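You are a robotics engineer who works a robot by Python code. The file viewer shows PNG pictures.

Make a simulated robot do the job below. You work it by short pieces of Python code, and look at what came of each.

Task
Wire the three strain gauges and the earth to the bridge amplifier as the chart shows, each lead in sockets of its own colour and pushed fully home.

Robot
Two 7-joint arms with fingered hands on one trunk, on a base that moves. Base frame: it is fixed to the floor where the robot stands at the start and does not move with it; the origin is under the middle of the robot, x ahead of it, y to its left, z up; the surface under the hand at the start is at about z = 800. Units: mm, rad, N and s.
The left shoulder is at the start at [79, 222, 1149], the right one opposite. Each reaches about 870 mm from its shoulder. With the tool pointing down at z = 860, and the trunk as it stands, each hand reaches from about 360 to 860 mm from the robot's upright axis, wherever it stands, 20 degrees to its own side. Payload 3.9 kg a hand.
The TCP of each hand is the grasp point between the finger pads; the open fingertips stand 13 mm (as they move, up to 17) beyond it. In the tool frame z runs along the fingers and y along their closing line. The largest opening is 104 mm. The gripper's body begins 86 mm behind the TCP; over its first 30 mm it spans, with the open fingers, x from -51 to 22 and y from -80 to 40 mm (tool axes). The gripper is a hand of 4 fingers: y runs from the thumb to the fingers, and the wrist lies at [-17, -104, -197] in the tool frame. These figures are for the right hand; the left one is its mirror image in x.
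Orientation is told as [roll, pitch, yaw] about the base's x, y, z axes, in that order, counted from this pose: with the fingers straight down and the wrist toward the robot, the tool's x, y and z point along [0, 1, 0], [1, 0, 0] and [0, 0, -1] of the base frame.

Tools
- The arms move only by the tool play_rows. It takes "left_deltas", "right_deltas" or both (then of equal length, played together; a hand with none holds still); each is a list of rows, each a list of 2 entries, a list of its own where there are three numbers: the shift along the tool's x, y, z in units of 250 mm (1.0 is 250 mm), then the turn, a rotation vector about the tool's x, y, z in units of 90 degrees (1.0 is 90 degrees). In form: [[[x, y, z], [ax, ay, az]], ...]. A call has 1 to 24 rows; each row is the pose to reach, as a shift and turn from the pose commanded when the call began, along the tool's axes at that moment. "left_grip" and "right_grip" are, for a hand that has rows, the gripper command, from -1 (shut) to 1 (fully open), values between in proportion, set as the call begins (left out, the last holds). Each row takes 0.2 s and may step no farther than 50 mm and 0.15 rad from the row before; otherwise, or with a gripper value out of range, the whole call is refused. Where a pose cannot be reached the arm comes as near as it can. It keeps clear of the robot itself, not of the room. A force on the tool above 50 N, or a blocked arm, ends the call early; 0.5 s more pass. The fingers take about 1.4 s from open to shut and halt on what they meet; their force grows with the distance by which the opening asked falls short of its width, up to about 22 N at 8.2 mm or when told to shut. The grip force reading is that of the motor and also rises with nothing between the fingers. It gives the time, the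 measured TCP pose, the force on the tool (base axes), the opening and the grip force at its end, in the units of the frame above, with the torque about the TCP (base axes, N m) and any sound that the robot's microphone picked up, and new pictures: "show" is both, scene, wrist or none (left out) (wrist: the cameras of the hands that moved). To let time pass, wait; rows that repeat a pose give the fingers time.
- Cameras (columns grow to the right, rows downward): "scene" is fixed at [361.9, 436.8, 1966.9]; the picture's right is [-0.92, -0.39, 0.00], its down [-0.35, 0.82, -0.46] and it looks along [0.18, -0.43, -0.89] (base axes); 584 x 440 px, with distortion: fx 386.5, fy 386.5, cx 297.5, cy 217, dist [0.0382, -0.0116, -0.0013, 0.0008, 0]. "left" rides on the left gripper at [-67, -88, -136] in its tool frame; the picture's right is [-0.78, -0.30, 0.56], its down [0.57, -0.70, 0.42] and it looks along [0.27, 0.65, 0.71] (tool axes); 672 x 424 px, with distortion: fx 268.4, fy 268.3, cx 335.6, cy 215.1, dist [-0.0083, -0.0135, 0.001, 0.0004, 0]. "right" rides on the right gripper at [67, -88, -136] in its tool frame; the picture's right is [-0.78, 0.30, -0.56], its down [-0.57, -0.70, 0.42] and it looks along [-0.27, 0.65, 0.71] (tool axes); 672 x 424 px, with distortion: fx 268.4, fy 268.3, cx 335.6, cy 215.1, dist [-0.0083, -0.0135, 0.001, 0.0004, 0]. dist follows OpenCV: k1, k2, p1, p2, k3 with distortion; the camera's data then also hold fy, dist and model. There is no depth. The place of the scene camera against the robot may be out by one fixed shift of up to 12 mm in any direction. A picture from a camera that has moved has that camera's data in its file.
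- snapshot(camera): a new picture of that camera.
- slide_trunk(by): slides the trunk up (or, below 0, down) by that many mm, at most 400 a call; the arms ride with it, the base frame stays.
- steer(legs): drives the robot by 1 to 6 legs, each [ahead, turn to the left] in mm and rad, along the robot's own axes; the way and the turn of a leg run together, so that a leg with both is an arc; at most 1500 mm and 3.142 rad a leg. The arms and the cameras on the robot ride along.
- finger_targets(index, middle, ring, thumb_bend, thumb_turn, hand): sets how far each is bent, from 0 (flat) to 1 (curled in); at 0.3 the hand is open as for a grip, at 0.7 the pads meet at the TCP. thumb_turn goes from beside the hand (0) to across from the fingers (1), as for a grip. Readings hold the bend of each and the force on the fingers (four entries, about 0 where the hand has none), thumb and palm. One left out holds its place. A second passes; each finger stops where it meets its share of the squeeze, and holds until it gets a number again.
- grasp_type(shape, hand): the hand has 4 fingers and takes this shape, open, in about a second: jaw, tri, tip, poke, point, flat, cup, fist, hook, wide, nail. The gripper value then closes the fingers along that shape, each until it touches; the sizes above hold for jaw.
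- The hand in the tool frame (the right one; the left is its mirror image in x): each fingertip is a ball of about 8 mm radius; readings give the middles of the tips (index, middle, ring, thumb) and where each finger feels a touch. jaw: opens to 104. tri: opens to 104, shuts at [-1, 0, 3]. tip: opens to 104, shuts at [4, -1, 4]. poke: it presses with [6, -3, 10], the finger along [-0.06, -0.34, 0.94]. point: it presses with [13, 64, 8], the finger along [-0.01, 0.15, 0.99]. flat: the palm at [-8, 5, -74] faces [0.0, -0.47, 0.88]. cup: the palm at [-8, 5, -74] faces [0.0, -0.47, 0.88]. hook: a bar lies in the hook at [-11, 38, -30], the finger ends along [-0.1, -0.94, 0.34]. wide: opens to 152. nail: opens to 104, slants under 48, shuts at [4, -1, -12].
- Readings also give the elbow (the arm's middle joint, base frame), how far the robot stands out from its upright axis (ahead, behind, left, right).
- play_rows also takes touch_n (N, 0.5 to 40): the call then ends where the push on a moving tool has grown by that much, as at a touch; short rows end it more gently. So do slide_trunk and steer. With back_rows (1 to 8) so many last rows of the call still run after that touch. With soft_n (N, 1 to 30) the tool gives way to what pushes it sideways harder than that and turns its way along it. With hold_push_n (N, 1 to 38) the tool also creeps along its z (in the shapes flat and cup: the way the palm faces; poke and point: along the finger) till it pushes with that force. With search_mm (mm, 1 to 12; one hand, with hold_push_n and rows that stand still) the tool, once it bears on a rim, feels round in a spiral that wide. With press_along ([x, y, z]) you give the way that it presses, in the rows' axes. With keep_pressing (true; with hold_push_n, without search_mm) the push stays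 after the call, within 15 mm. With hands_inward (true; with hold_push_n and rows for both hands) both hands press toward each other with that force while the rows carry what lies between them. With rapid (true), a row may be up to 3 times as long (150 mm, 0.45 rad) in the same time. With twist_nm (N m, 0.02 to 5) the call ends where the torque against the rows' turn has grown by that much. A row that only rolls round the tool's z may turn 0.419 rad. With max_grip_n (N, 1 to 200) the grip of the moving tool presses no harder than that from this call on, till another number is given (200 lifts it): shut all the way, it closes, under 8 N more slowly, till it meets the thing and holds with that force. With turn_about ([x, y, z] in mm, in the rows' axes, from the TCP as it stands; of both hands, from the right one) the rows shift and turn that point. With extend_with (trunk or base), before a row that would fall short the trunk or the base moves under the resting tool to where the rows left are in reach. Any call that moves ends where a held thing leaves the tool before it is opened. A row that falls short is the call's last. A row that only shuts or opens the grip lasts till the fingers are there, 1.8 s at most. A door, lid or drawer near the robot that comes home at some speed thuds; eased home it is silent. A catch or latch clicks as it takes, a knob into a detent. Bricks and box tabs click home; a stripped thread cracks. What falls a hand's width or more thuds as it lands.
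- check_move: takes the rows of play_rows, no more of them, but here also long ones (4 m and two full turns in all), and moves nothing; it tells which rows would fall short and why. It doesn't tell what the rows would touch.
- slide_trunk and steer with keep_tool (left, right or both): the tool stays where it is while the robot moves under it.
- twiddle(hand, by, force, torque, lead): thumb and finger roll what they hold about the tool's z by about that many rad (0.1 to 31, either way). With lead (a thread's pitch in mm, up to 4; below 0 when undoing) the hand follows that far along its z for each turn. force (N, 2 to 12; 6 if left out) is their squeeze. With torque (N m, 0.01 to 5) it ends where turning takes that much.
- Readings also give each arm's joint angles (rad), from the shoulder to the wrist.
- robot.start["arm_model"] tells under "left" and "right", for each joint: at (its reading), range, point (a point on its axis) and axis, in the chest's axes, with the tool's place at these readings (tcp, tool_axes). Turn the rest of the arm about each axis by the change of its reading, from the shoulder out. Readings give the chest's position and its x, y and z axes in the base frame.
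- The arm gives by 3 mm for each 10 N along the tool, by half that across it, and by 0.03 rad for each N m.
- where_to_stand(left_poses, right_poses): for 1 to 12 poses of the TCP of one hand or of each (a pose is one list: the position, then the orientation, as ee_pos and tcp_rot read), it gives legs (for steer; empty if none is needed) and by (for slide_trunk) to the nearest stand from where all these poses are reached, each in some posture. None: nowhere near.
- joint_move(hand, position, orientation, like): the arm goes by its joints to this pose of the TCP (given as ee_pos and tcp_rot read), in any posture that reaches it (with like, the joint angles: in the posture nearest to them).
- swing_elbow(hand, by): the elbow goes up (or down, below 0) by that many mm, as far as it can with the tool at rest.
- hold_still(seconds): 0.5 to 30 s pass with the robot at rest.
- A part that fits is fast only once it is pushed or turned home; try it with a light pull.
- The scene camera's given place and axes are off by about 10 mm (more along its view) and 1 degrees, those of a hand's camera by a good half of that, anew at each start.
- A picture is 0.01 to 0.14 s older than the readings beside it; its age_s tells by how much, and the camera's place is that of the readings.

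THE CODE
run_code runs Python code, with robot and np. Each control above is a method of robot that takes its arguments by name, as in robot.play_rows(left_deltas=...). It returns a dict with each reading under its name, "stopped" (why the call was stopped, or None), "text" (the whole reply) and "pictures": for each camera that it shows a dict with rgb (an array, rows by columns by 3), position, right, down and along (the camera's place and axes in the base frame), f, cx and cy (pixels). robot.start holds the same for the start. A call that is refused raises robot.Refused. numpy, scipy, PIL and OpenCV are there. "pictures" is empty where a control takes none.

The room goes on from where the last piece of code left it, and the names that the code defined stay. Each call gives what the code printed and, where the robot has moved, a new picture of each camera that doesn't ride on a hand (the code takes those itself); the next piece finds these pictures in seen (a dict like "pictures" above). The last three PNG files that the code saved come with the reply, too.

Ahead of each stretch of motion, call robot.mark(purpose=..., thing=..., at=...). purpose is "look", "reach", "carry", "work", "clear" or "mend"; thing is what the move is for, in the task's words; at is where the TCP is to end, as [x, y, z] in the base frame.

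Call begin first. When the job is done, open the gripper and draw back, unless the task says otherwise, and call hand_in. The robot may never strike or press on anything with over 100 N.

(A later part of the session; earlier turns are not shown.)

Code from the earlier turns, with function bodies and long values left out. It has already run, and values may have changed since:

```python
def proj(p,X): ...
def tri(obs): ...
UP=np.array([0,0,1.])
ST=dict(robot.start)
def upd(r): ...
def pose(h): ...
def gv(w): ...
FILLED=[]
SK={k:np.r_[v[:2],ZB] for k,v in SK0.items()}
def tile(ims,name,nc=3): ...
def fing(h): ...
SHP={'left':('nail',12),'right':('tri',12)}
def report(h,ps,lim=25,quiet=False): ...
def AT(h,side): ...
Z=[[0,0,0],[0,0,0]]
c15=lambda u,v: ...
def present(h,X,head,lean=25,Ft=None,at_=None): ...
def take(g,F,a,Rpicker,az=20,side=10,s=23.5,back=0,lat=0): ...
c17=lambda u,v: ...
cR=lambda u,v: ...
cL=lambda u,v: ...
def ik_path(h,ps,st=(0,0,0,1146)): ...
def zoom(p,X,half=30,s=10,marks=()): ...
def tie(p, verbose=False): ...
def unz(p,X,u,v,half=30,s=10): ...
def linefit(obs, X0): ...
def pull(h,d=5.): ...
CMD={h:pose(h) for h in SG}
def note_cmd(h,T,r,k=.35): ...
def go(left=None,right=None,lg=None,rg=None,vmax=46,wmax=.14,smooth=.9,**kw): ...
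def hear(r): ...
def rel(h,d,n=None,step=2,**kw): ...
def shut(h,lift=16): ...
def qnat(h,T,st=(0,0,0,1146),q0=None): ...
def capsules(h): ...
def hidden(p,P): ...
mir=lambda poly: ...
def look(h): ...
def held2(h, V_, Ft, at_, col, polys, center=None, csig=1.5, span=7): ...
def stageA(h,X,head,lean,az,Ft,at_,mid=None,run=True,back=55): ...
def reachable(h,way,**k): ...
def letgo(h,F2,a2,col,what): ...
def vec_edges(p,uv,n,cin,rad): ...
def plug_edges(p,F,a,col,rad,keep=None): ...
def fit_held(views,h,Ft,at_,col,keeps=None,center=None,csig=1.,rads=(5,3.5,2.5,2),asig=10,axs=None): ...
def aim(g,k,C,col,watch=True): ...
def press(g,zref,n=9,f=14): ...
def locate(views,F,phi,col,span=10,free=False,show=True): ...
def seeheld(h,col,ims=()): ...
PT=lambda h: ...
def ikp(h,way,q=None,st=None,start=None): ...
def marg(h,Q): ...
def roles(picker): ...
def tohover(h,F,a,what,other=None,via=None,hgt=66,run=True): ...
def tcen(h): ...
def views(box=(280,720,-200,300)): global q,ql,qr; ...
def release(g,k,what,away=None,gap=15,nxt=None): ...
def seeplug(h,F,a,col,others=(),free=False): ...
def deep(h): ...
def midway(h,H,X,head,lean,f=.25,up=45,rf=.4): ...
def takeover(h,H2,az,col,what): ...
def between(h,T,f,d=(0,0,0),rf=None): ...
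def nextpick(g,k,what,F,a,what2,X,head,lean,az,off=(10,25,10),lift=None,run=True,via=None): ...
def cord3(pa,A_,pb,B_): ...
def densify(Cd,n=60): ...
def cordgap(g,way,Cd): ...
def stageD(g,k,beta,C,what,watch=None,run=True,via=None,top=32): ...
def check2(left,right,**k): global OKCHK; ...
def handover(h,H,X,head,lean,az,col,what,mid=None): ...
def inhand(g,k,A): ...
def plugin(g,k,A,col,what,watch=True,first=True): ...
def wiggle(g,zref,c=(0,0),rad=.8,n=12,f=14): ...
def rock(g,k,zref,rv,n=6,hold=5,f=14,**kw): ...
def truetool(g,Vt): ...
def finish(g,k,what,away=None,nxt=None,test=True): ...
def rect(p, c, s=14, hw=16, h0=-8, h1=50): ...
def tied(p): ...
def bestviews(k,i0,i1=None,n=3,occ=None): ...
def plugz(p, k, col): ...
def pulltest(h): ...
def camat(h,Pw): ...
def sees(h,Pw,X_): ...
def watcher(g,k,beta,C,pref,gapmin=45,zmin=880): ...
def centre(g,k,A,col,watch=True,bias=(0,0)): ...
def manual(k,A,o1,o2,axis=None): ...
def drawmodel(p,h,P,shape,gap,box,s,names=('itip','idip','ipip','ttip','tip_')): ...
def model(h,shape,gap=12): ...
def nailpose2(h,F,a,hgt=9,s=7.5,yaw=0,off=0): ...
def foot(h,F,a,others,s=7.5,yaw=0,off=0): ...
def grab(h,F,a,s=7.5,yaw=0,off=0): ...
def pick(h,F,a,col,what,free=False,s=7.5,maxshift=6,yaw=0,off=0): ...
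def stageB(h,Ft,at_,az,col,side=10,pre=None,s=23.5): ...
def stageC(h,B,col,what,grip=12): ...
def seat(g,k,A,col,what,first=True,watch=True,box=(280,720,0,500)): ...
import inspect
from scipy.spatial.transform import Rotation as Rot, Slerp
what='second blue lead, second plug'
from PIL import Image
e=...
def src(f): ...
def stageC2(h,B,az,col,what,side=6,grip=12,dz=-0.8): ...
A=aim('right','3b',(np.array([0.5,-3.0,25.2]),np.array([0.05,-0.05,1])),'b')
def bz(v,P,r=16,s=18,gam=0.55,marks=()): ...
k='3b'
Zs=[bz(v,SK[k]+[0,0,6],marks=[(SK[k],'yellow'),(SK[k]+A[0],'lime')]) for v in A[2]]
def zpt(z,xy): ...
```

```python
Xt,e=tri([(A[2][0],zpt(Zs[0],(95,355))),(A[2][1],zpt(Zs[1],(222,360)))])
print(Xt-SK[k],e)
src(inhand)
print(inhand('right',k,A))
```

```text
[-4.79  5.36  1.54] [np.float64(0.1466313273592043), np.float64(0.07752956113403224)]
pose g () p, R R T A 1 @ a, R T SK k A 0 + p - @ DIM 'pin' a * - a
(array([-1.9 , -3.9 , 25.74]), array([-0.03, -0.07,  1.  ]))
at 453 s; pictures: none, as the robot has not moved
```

```python
g='right'; pm,Rm=pose(g)
Gc=pm+Rm@np.array([-3,1.2,3.5]); aw=(Xt-Gc); print(np.linalg.norm(aw)); aw/=np.linalg.norm(aw); print('axis',aw)
aw=0.7*aw+0.3*A[1]; aw/=np.linalg.norm(aw)
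A_=(Xt-SK[k],aw,A[2]); C3=inhand(g,k,A_); print(C3)
p,R=pm,Rm
rv=np.cross(aw,-UP)*0.8; Rr=Rot.from_rotvec(rv).as_matrix(); print(np.rad2deg(rv))
T=(SK[k]+np.array([0,0,5.5])+Rr@(p-Xt),Rr@R)
report(g,[T]); print(T[0],CMD[g][0])
```

```text
39.96301967004087
axis [-0.24  0.07 -0.97]
(array([-0.68, -4.71, 26.13]), array([ 0.04, -0.17,  0.98]))
[-1.86 -8.82  0.  ]
right 1 rows {'chart': (18.1, 'rpip', 0), 'triax': (21.6, 'flange', 0), 'plug3r': (21.4, 'ttip', 0)}
[ 697.72 -150.98  892.5 ] [ 699.63 -146.74  889.75]
at 453 s; pictures: none, as the robot has not moved
```

```python
T=(T[0]+np.array([0,0,1.0]),T[1])
robot.mark(purpose='mend',thing=what,at=T[0].tolist())
go(right=[(CMD[g][0]+np.array([0,0,3.]),CMD[g][1]),T],vmax=4,wmax=0.05)
fing(g)
A=aim(g,k,C3,'b')
def showtip(A,k,r=16,s=18):
    global Zs
    Zs=[bz(v,SK[k]+[0,0,6],r=r,s=s,marks=[(SK[k],'yellow'),(SK[k]+A[0],'lime')]) for v in A[2]]
    tile([np.array(z[0]) for z in Zs],'p.png')
showtip(A,k)
```

```text
right t 454.9 stop: None p [696.3, -149.5, 888.1] F [-0.5, 4.0, -1.4] T [-0.2, 0.0, 0.15] gap 1.1 grip 12.2 ff [5.1, 11.4, 0.0, 0.0, 10.9, 0.0] q [1.62, 0.993, -1.773, 1.41, -1.986, 0.67, -2.119]
   err [-1.42  1.48 -5.4 ] [-0.05 -0.09  0.19]
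right bend [0.71, 0.66, 1.0, 0.68, 1.0] ff [5.1, 11.4, 0.0, 0.0, 10.9, 0.0] tips [7.5, 1.7, 2.8] [0.9, -8.1, 1.7] touch [[0.9, 1.9, 4.0], [-7.8, 8.1, 3.9], None, [-2.4, -2.8, 2.9]] gap 1.1 F [-0.08, 2.39, 5.33]
sockets used [6, 4]
held F [-1.1  -4.37 26.77] a [ 0.04 -0.16  0.99] tip [-0.47 -7.06 43.55] theta 87.9 side -9.1 grip s 24.0
tip - socket [-0.62  0.93  0.52] axis [-0.02  0.   -1.  ]
at 456 s; pictures: scene, o.png, p.png
```

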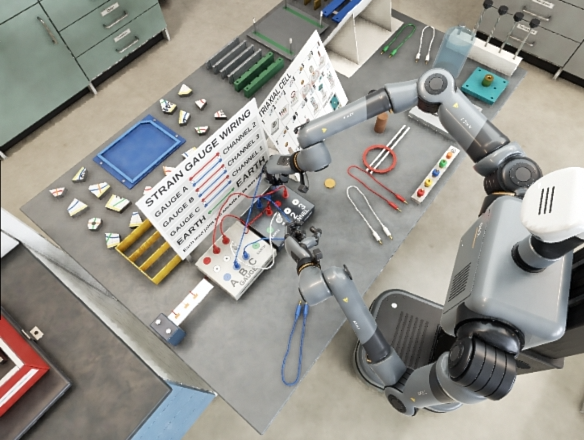

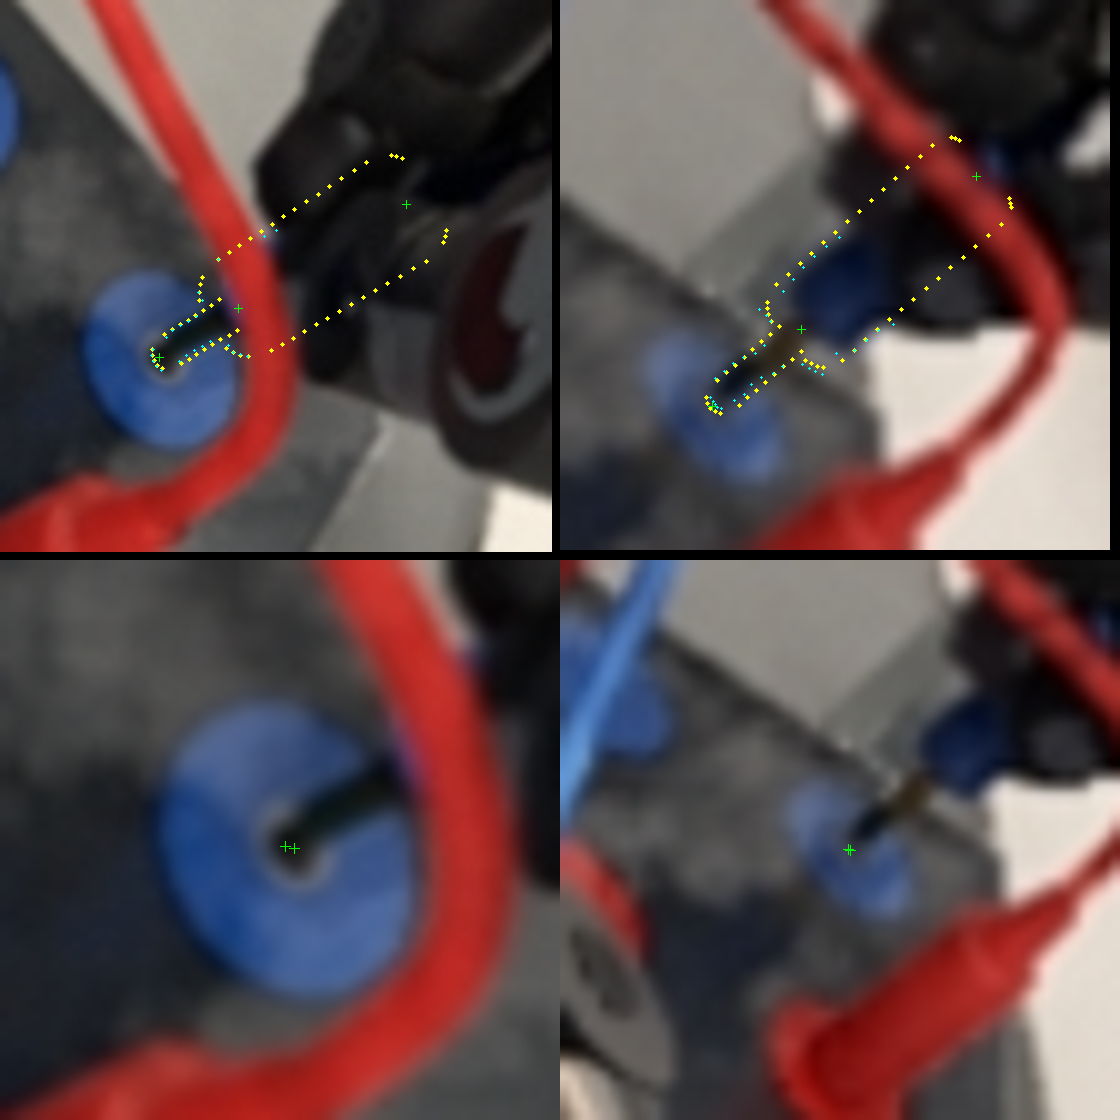

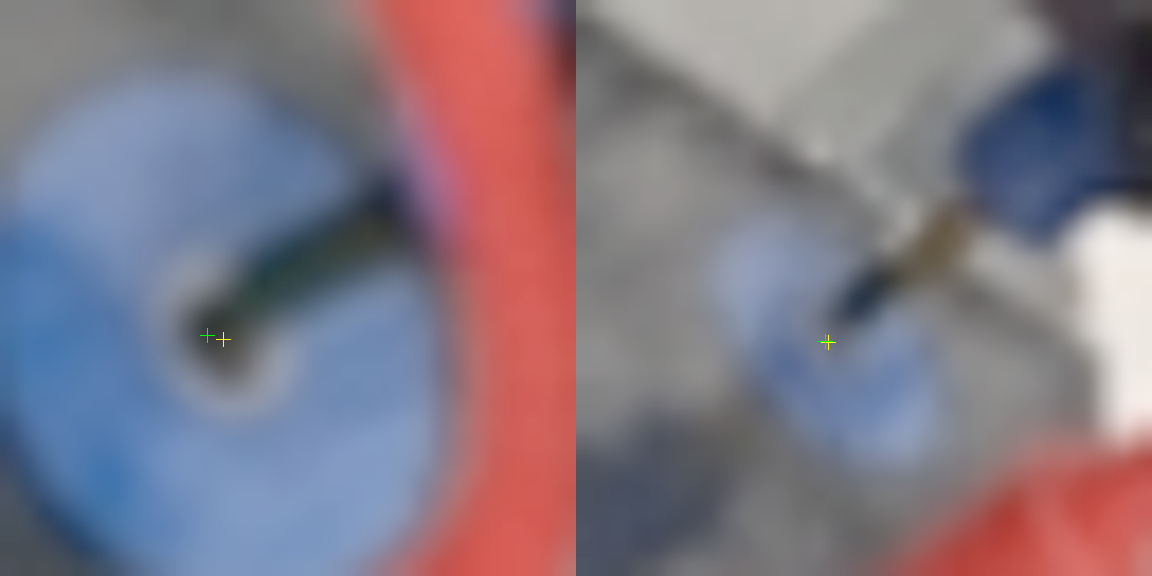

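```python
Xt,e=tri([(A[2][0],zpt(Zs[0],(238,310))),(A[2][1],zpt(Zs[1],(272,317)))]); print(Xt-SK[k],e)
d=Xt-SK[k]
if np.linalg.norm(d[:2])<2:
    A_=(d,A[1],A[2])
    zref,ok=plugin(g,k,A_,'b',what,first=False); print(zref,ok)
    V_=[tied(x) for x in look('right')]
    tile([zoom(x,SK['3b']+[0,0,12],34,8,[SK['3b']]) for x in V_],'o.png')
```

```text
[-0.89  1.51  3.73] [np.float64(0.1841791157432296), np.float64(0.09576395879388575)]
right t 461.2 stop: stopped in row 5 (right hand): the force on the tool changed by as much as was asked; the commanded pose now lies on the row's line, as far along as the tool got p [697.7, -149.7, 885.9] F [-1.6, 2.7, 0.9] T [-0.2, 0.02, 0.07] gap 1.0 grip 11.7 ff [0.0, 11.6, 0.1, 0.1, 11.9, 0.1] q [1.616, 0.988, -1.773, 1.407, -1.997, 0.67, -2.115]
  !! ["stopped in row 5 (right hand): the force on the tool changed by as much as was asked; the commanded pose now lies on the row's line, as far along as the tool got"]
depth -1.5
NOT IN
884.3711607481296 False
at 461 s; pictures: scene, o.png
```

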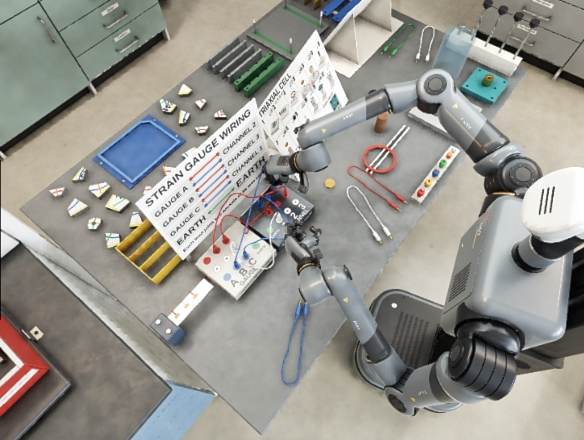

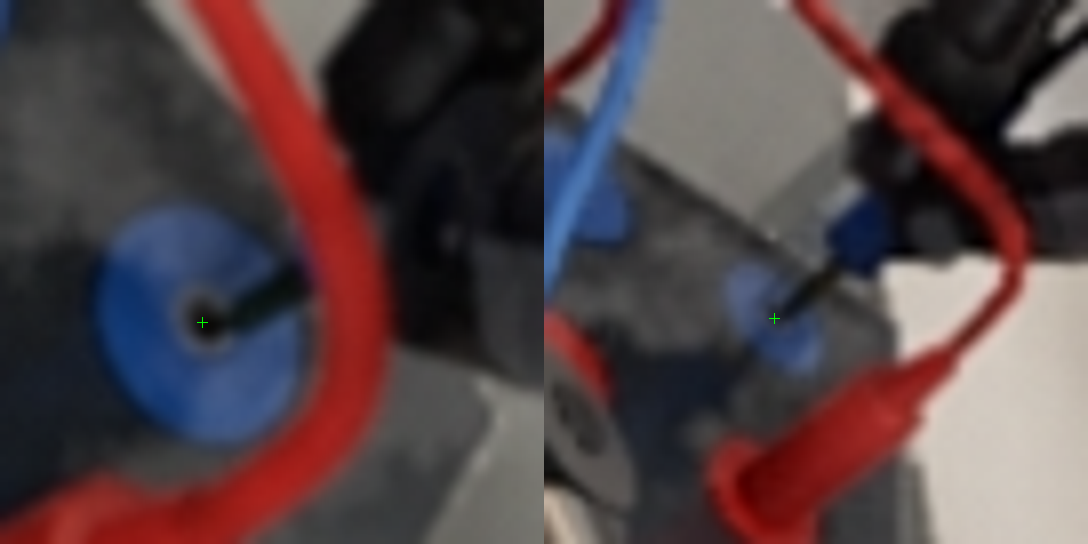

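```python
fing(g); print(ST['right_fingertips'])
A=aim(g,k,(np.array([-3.5,-3.5,23.5]),np.array([0.0,-0.14,0.99])),'b'); showtip(A,k,r=24,s=12)
```

```text
right bend [0.72, 0.65, 1.0, 0.69, 1.0] ff [0.0, 11.6, 0.1, 0.1, 11.9, 0.1] tips [6.6, 1.2, 2.8] [1.4, -6.7, 2.0] touch [None, [-8.7, 8.0, 4.4], None, [-0.3, -2.3, 3.4]] gap 1.0 F [-0.08, 2.39, 5.33]
[[6.6, 1.2, 2.8], [-10.8, 12.0, 6.1], [-30.2, -3.4, -65.3], [1.4, -6.7, 2.0]]
sockets used [5, 4]
held F [-3.82 -3.48 23.91] a [ 0.01 -0.14  0.99] tip [-3.67 -5.86 40.74] theta 89.5 side -8.1 grip s 24.0
tip - socket [ 1.96 -2.65  1.42] axis [ 0.   -0.03 -1.  ]
at 461 s; pictures: o.png, p.png
```

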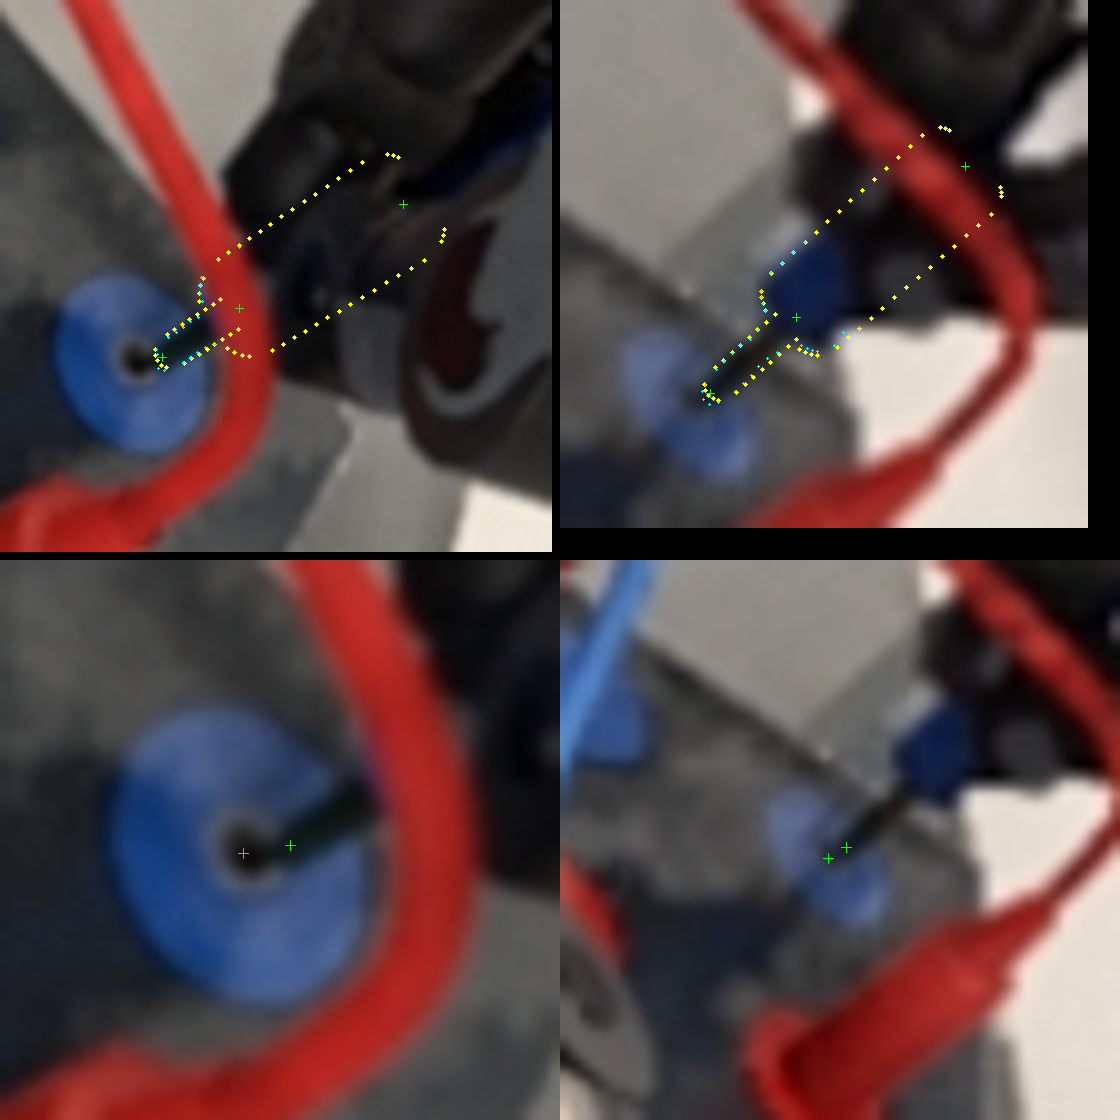

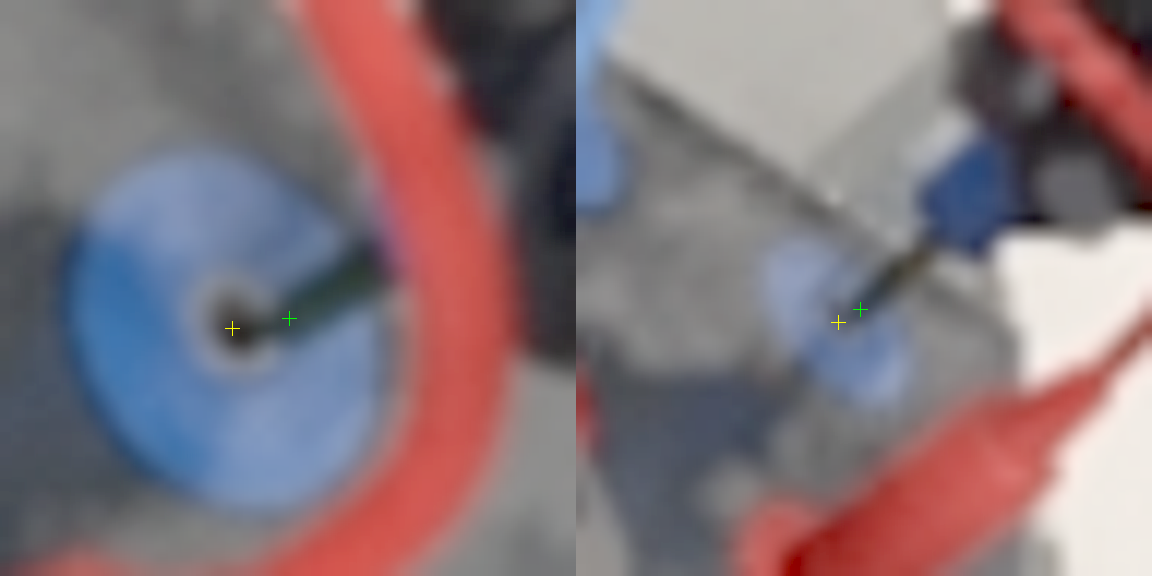

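```python
C3=inhand(g,k,A)
p,R=CMD[g]
go(right=[(p+np.array([-0.8,1.0,3.0]),R),(p+np.array([-2.1,2.8,2.6]),R)],vmax=3.5)
fing(g)
A=aim(g,k,C3,'b'); showtip(A,k,r=24,s=12)
```

```text
right t 461.9 stop: None p [696.0, -150.2, 888.4] F [0.9, 1.9, -0.6] T [-0.12, -0.01, 0.07] gap 1.0 grip 11.9 ff [0.0, 11.6, 0.0, 0.0, 11.8, 0.0] q [1.621, 0.993, -1.772, 1.419, -1.998, 0.681, -2.103]
   err [ 0.4 -3.3 -0.1] [ 0.39  0.14 -0.34]
right bend [0.72, 0.65, 1.0, 0.69, 1.0] ff [0.0, 11.6, 0.0, 0.0, 11.8, 0.0] tips [6.6, 1.2, 2.8] [1.4, -6.7, 2.0] touch [None, [-7.9, 7.2, 4.2], None, [0.1, -2.4, 3.4]] gap 1.0 F [-0.08, 2.39, 5.33]
sockets used [3, 5]
held F [-2.85 -4.02 25.  ] a [ 0.03 -0.11  0.99] tip [-2.41 -5.95 41.88] theta 88.5 side -6.5 grip s 24.0
tip - socket [ 0.12 -1.66  2.7 ] axis [ 0.03 -0.01 -1.  ]
at 463 s; pictures: scene, o.png, p.png
```

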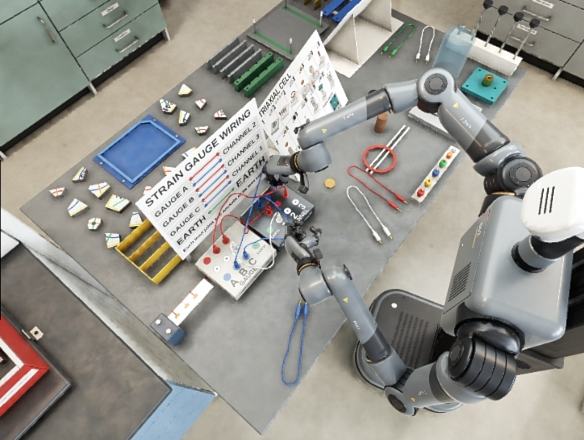

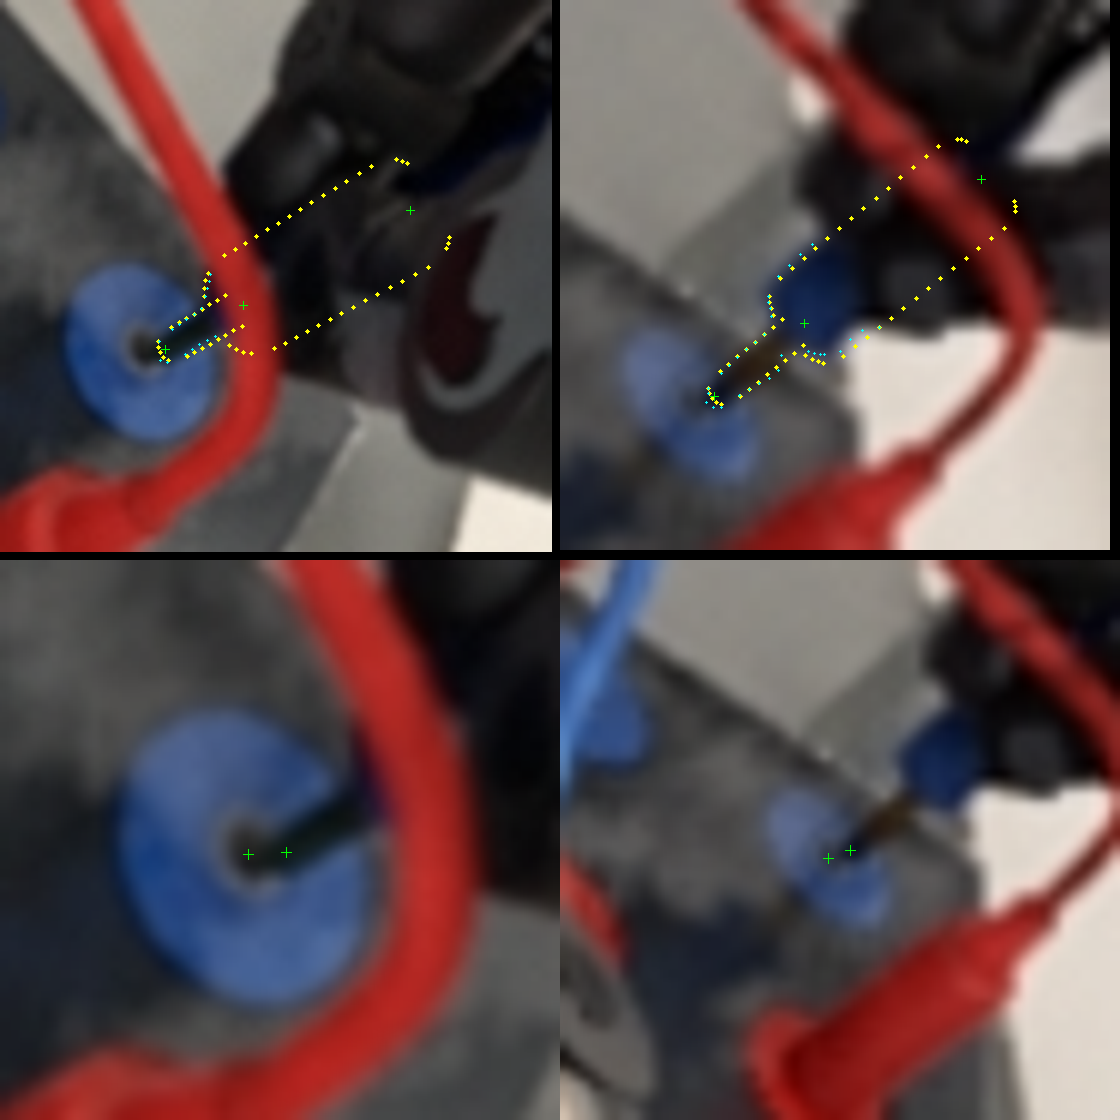

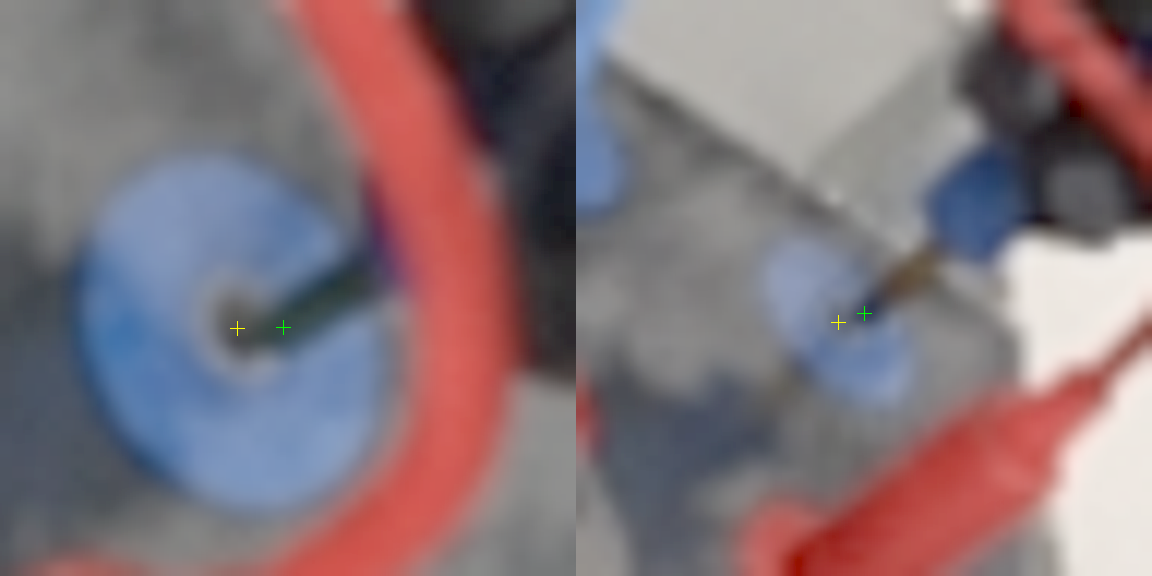

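```python
C3=inhand(g,k,A)
p,R=CMD[g]
go(right=[(p+np.array([0,2.4,-0.3]),R)],vmax=3.5)
A=aim(g,k,C3,'b'); showtip(A,k,r=24,s=12)
if np.linalg.norm(A[0][:2])<1.0:
    zref,ok=plugin(g,k,A,'b',what,first=False); print(zref,ok)
    V_=[tied(x) for x in look('right')]
    tile([zoom(x,SK['3b']+[0,0,12],34,8,[SK['3b']]) for x in V_],'o.png')
```

```text
right t 467.1 stop: None p [695.6, -148.1, 888.4] F [-0.3, 1.2, -1.3] T [-0.11, 0.01, 0.03] gap 1.0 grip 12.3 ff [0.1, 11.3, 0.0, 0.0, 11.6, 0.1] q [1.62, 0.988, -1.77, 1.415, -1.997, 0.681, -2.103]
   err [-0.14 -2.45  0.23] [ 0.24  0.26 -0.22]
sockets used [5, 4]
held F [-1.99 -5.24 24.66] a [ 0.07 -0.13  0.99] tip [-0.75 -7.42 41.47] theta 85.8 side -7.4 grip s 24.1
tip - socket [-2.    1.98  2.84] axis [ 0.01  0.04 -1.  ]
at 468 s; pictures: scene, o.png, p.png
```

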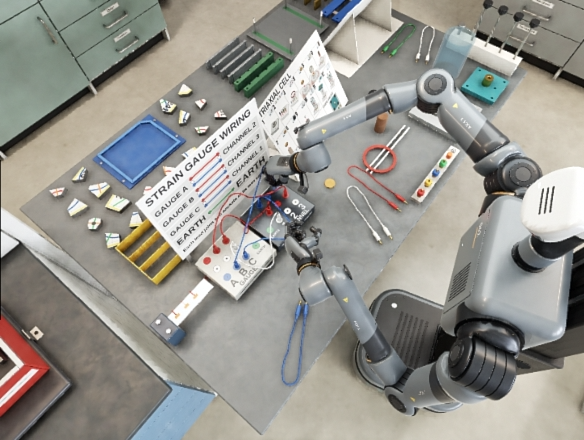

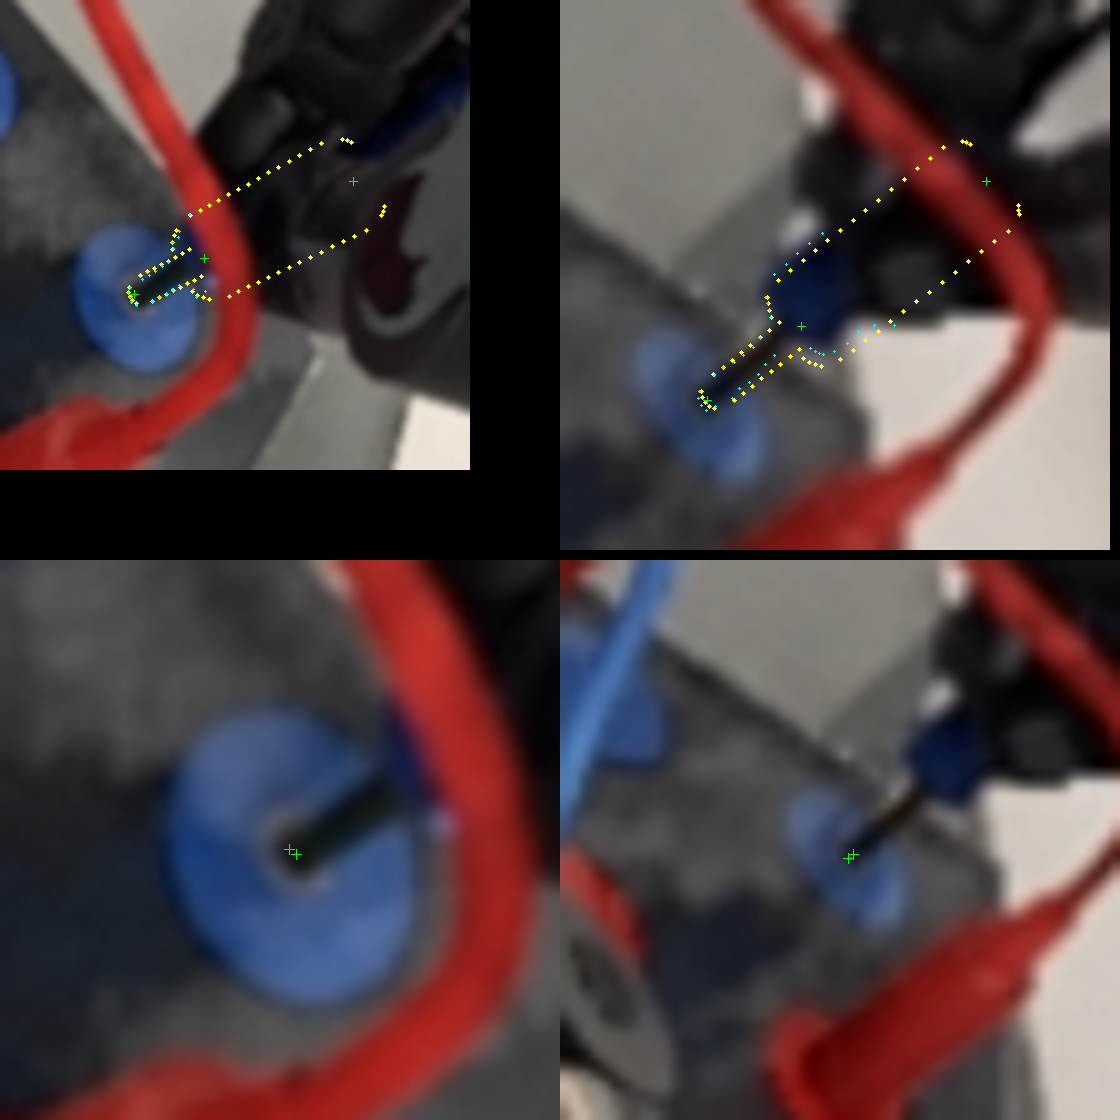

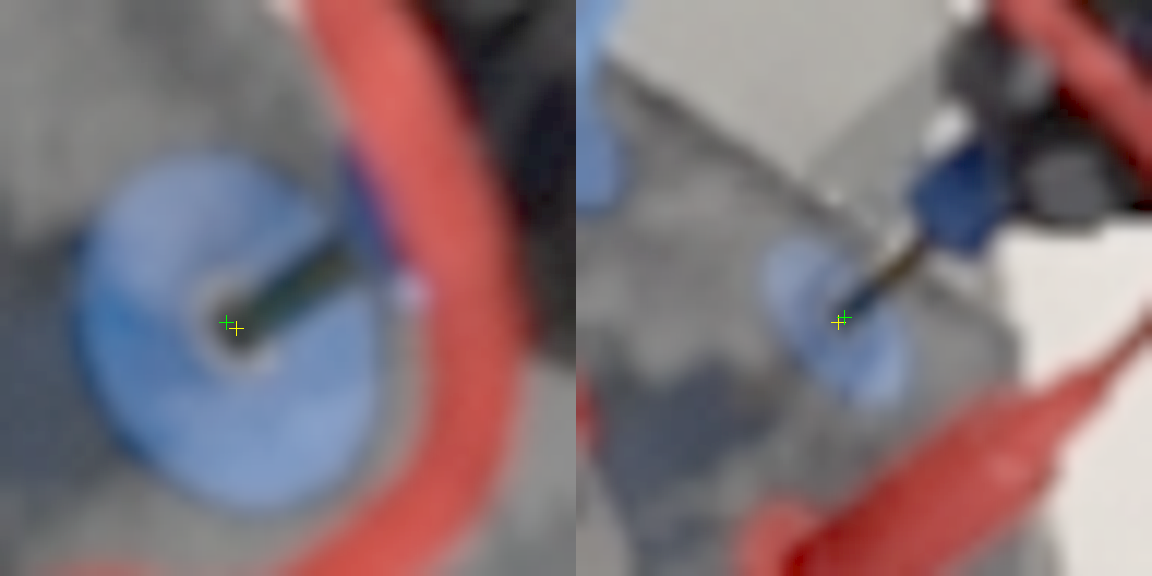

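```python
A_=(np.array([-0.5,0.3,2.7]),A[1],A[2])
zref,ok=plugin(g,k,A_,'b',what,first=False); print(zref,ok)
V_=[tied(x) for x in look('right')]
tile([zoom(x,SK['3b']+[0,0,12],34,8,[SK['3b']]) for x in V_],'o.png')
```

```text
right t 473.4 stop: None p [697.0, -147.1, 882.2] F [0.2, 1.1, 4.2] T [-0.1, 0.0, 0.06] gap 1.0 grip 12.4 ff [0.0, 11.4, 0.1, 0.0, 12.4, 0.1] q [1.609, 0.977, -1.772, 1.407, -2.012, 0.672, -2.089]
depth 3.5
NOT IN
885.6999999999999 False
at 473 s; pictures: scene, o.png
```

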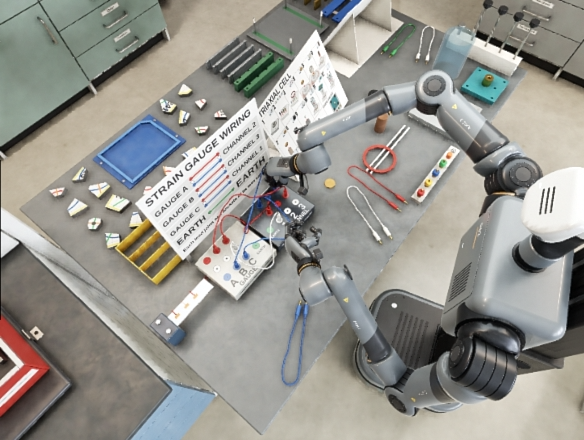

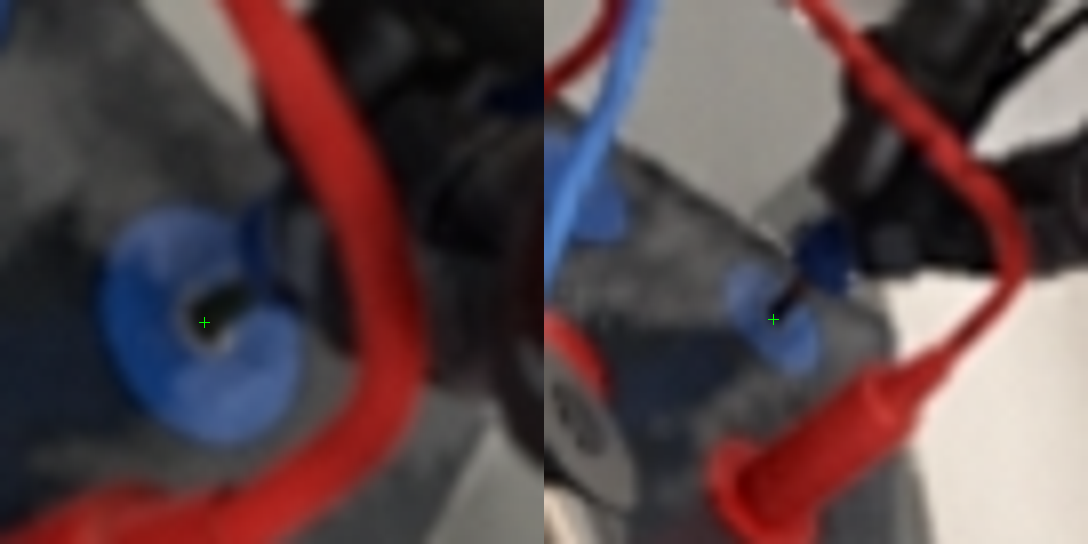

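```python
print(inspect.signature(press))
robot.mark(purpose='work',thing=what,at=[697,-147,868.7])
ok=press(g,zref); print(ok)
V_=[tied(x) for x in look('right')]
tile([zoom(x,SK['3b']+[0,0,12],34,8,[SK['3b']]) for x in V_],'o.png')
```

```text
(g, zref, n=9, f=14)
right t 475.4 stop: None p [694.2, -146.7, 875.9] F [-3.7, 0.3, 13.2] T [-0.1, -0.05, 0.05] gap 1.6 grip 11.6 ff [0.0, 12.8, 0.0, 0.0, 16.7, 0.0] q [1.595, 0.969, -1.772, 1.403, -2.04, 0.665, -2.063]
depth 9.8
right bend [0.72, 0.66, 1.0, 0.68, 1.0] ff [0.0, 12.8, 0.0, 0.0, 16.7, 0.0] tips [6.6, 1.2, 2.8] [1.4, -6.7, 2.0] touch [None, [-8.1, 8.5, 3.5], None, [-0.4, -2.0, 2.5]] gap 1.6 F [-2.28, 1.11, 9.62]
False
at 475 s; pictures: scene, o.png
```

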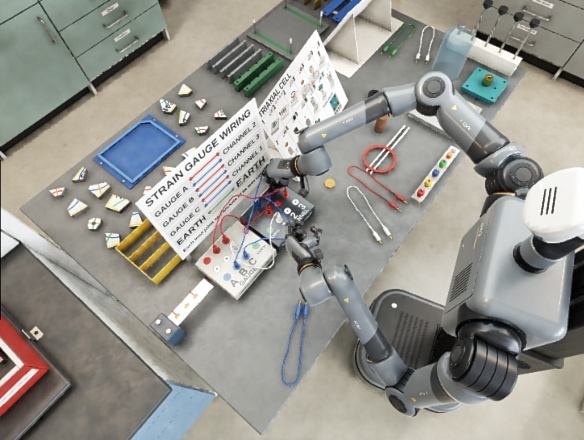

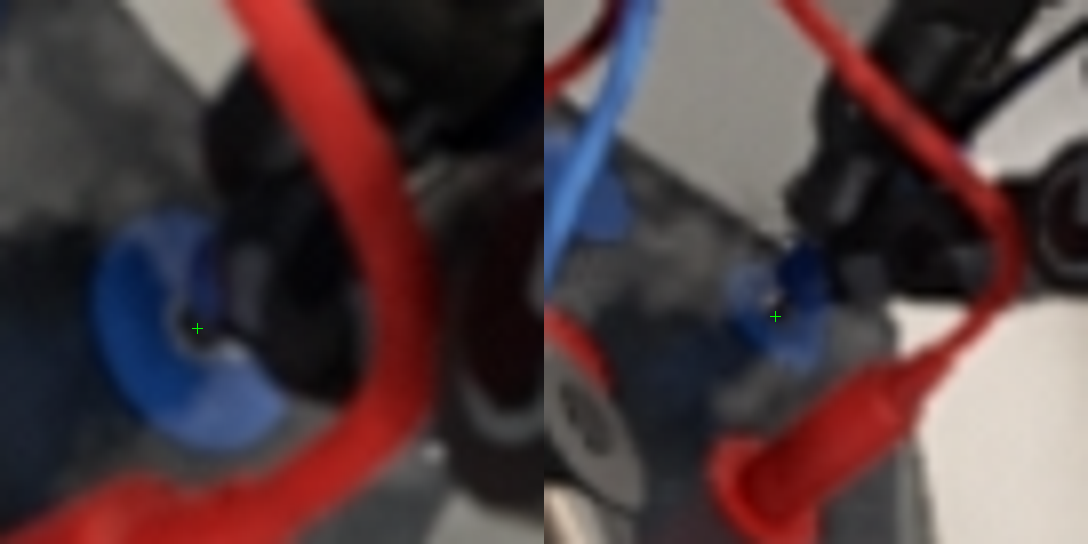

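```python
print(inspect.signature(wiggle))
ok=wiggle(g,zref,np.array([-1.8,0.3]),rad=0,n=9,f=15); print(ok)
V_=[tied(x) for x in look('right')]
tile([zoom(x,SK['3b']+[0,0,12],34,8,[SK['3b']]) for x in V_],'o.png')
```

```text
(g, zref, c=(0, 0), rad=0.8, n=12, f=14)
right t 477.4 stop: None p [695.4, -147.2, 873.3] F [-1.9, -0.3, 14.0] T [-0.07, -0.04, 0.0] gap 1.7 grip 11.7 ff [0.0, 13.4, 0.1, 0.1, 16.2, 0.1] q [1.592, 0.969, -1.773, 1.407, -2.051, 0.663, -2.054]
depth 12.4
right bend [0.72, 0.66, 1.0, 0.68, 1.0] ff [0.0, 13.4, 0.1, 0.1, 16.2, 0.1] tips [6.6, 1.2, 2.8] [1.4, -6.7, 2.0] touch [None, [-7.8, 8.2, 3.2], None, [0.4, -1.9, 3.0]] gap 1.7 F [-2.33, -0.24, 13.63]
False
at 477 s; pictures: scene, o.png
```

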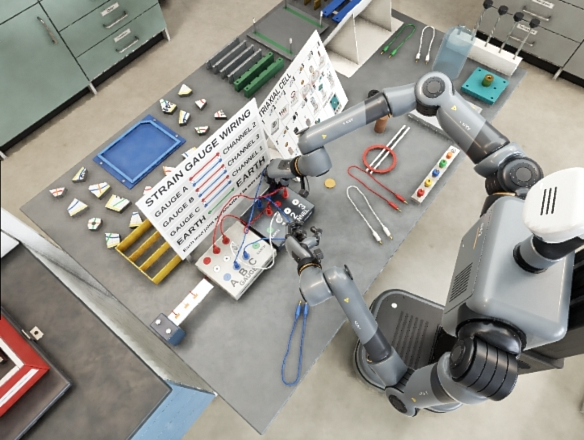

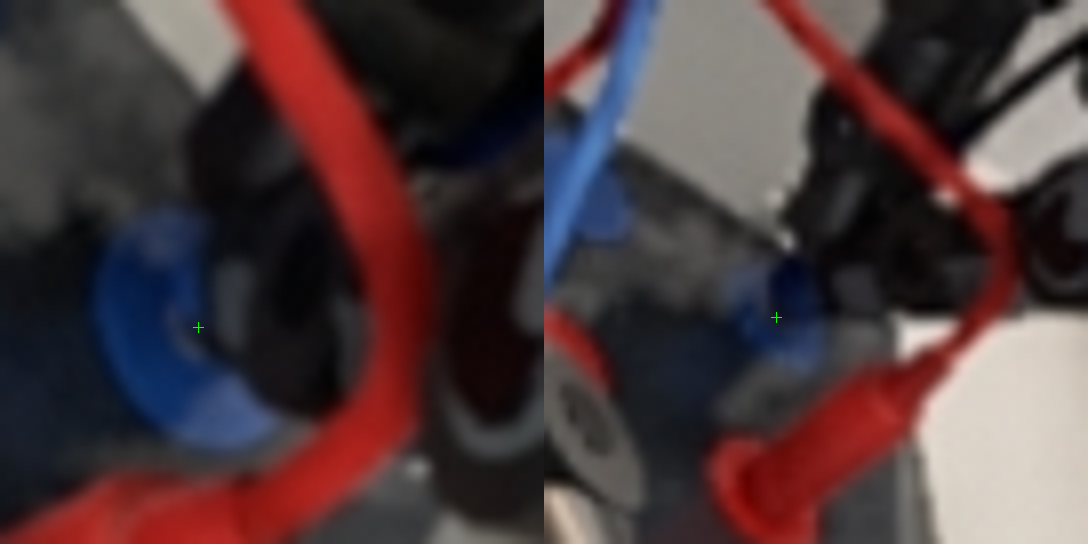

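```python
ok=wiggle(g,zref,np.array([-1.4,-0.2]),rad=0,n=10,f=17); print(ok)
V_=[tied(x) for x in look('right')]
tile([zoom(x,SK['3b']+[0,0,12],34,8,[SK['3b']]) for x in V_],'o.png')
```

```text
right t 479.6 stop: None p [693.8, -147.1, 868.2] F [-0.3, -0.7, 15.8] T [-0.06, -0.07, 0.02] gap 1.9 grip 11.9 ff [0.0, 13.9, 0.1, 0.0, 15.2, 0.1] q [1.585, 0.965, -1.773, 1.41, -2.072, 0.66, -2.033]
  !! ['heard: snap']
depth 17.5
right bend [0.72, 0.66, 1.0, 0.68, 1.0] ff [0.0, 13.9, 0.1, 0.0, 15.2, 0.1] tips [6.6, 1.2, 2.8] [1.4, -6.7, 2.0] touch [None, [-7.8, 8.0, 4.7], None, [0.2, -1.9, 1.3]] gap 1.9 F [-0.32, -0.36, 14.38]
True
at 480 s; pictures: scene, o.png
```

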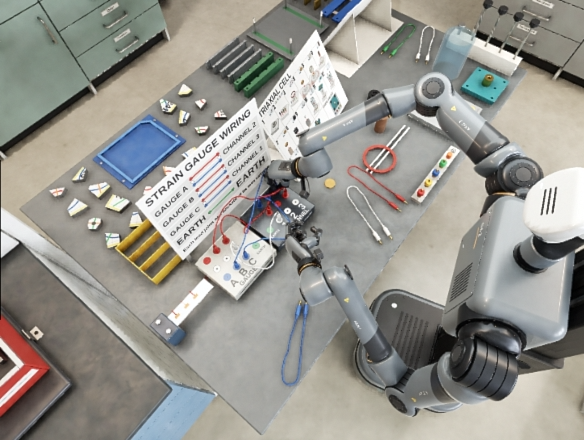

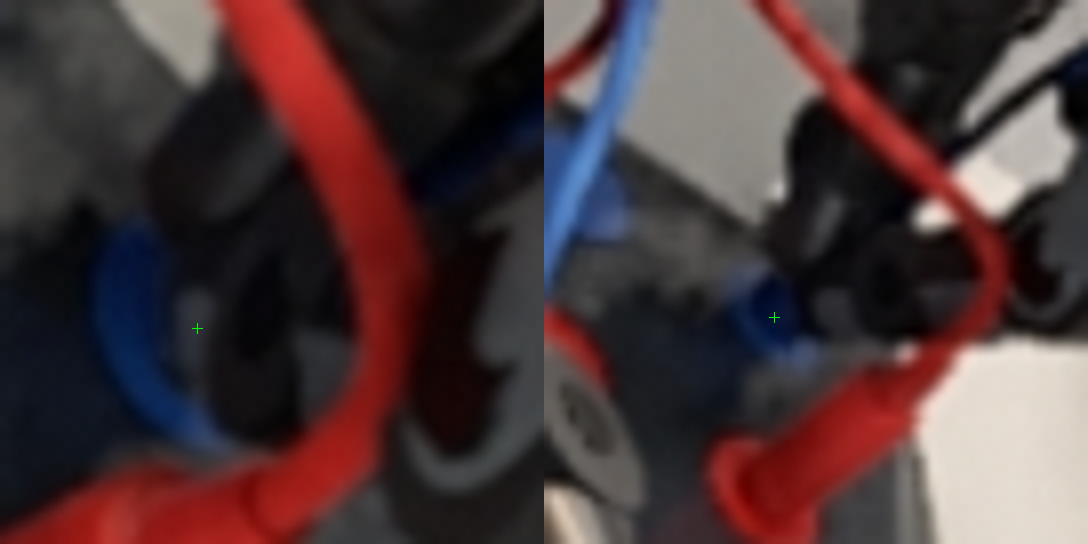

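```python
src(finish); print(); src(nextpick); print(); src(roles)
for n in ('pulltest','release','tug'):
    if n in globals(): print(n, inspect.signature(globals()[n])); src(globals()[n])
```

```text
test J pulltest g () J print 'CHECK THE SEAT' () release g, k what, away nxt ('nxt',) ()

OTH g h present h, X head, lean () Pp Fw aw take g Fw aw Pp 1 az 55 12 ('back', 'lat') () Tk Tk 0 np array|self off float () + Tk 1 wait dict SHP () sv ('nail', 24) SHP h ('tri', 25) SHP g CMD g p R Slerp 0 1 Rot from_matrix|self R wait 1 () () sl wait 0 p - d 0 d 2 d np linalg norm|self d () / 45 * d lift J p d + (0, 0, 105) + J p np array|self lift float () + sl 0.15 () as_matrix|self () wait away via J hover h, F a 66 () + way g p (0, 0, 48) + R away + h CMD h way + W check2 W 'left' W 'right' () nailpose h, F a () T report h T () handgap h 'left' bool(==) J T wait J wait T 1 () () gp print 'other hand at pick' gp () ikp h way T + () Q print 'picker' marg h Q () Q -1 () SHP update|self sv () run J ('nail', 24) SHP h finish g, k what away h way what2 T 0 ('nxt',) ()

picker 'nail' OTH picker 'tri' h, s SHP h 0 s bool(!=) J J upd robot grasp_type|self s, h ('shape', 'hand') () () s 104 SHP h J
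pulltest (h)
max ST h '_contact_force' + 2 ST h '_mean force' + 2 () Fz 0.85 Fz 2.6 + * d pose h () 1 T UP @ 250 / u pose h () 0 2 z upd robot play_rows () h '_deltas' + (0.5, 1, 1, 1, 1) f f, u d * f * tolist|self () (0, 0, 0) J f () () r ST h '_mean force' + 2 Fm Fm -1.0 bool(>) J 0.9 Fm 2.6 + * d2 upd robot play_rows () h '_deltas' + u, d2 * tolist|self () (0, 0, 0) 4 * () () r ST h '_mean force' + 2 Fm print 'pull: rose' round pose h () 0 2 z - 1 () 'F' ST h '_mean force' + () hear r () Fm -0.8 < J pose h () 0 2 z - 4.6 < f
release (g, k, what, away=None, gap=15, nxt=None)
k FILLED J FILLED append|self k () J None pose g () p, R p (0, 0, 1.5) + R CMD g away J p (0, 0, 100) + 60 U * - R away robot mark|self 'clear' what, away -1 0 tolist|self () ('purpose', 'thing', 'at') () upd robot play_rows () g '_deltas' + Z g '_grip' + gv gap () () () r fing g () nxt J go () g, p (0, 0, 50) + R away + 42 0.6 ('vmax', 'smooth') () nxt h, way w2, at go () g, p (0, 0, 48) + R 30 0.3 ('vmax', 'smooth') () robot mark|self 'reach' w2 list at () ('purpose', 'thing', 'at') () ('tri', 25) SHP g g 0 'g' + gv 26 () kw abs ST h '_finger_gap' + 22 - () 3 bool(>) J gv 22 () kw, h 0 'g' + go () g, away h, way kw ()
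at 480 s; pictures: none, as the robot has not moved
```

```python
robot.mark(purpose='work',thing=what,at=[695,-147,871])
okp=pulltest('right'); print(okp)
if okp:
    FILLED.append('3b')
    p,R=pose('right'); CMD['right']=(p+np.array([0,0,1.5]),R)
    SHP['right']=('tri',20)
    way=[(p+np.array([0,1,28.]),R),(p+np.array([-14,22,62.]),R)]
    report('right',way)
    robot.mark(purpose='clear',thing=what,at=way[-1][0].tolist())
    upd(robot.play_rows(right_deltas=[Z],right_grip=gv(18))); fing('right')
    go(right=way,vmax=10,touch_n=5)
    views((400,800,-250,250))
```

```text
pull: rose 2.0 F [-0.84, 2.38, -3.23]
True
right 2 rows {'chart': (20.2, 'mpip', 0), 'plug3r': (12.8, 'tn1', 0), 'plug3b': (9.7, 'ttip', 0)}
right bend [0.63, 0.63, 0.95, 0.63, 1.0] ff [0.0, 0.0, 0.0, 0.0, 1.9, 0.0] tips [8.9, 16.9, 3.7] [-0.4, -19.1, 2.7] touch [None, None, None, [7.8, -33.3, -19.1]] gap 18.4 F [0.51, 1.01, -0.71]
right t 484.3 stop: stopped in row 3 (right hand): the force on the tool changed by as much as was asked; the commanded pose now lies on the row's line, as far along as the tool got p [691.9, -143.6, 881.9] F [-0.4, 0.1, 0.6] T [-0.05, 0.1, 0.05] gap 19.2 grip 0.0 ff [0.2, 0.5, 0.0, 0.0, 0.0, 0.0] q [1.607, 0.986, -1.763, 1.433, -2.023, 0.684, -2.077]
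   err [ 11.8 -17.3 -50.3] [0.11 0.12 0.3 ]
  !! ["stopped in row 3 (right hand): the force on the tool changed by as much as was asked; the commanded pose now lies on the row's line, as far along as the tool got"]
at 484 s; pictures: scene, p.png, o.png
```

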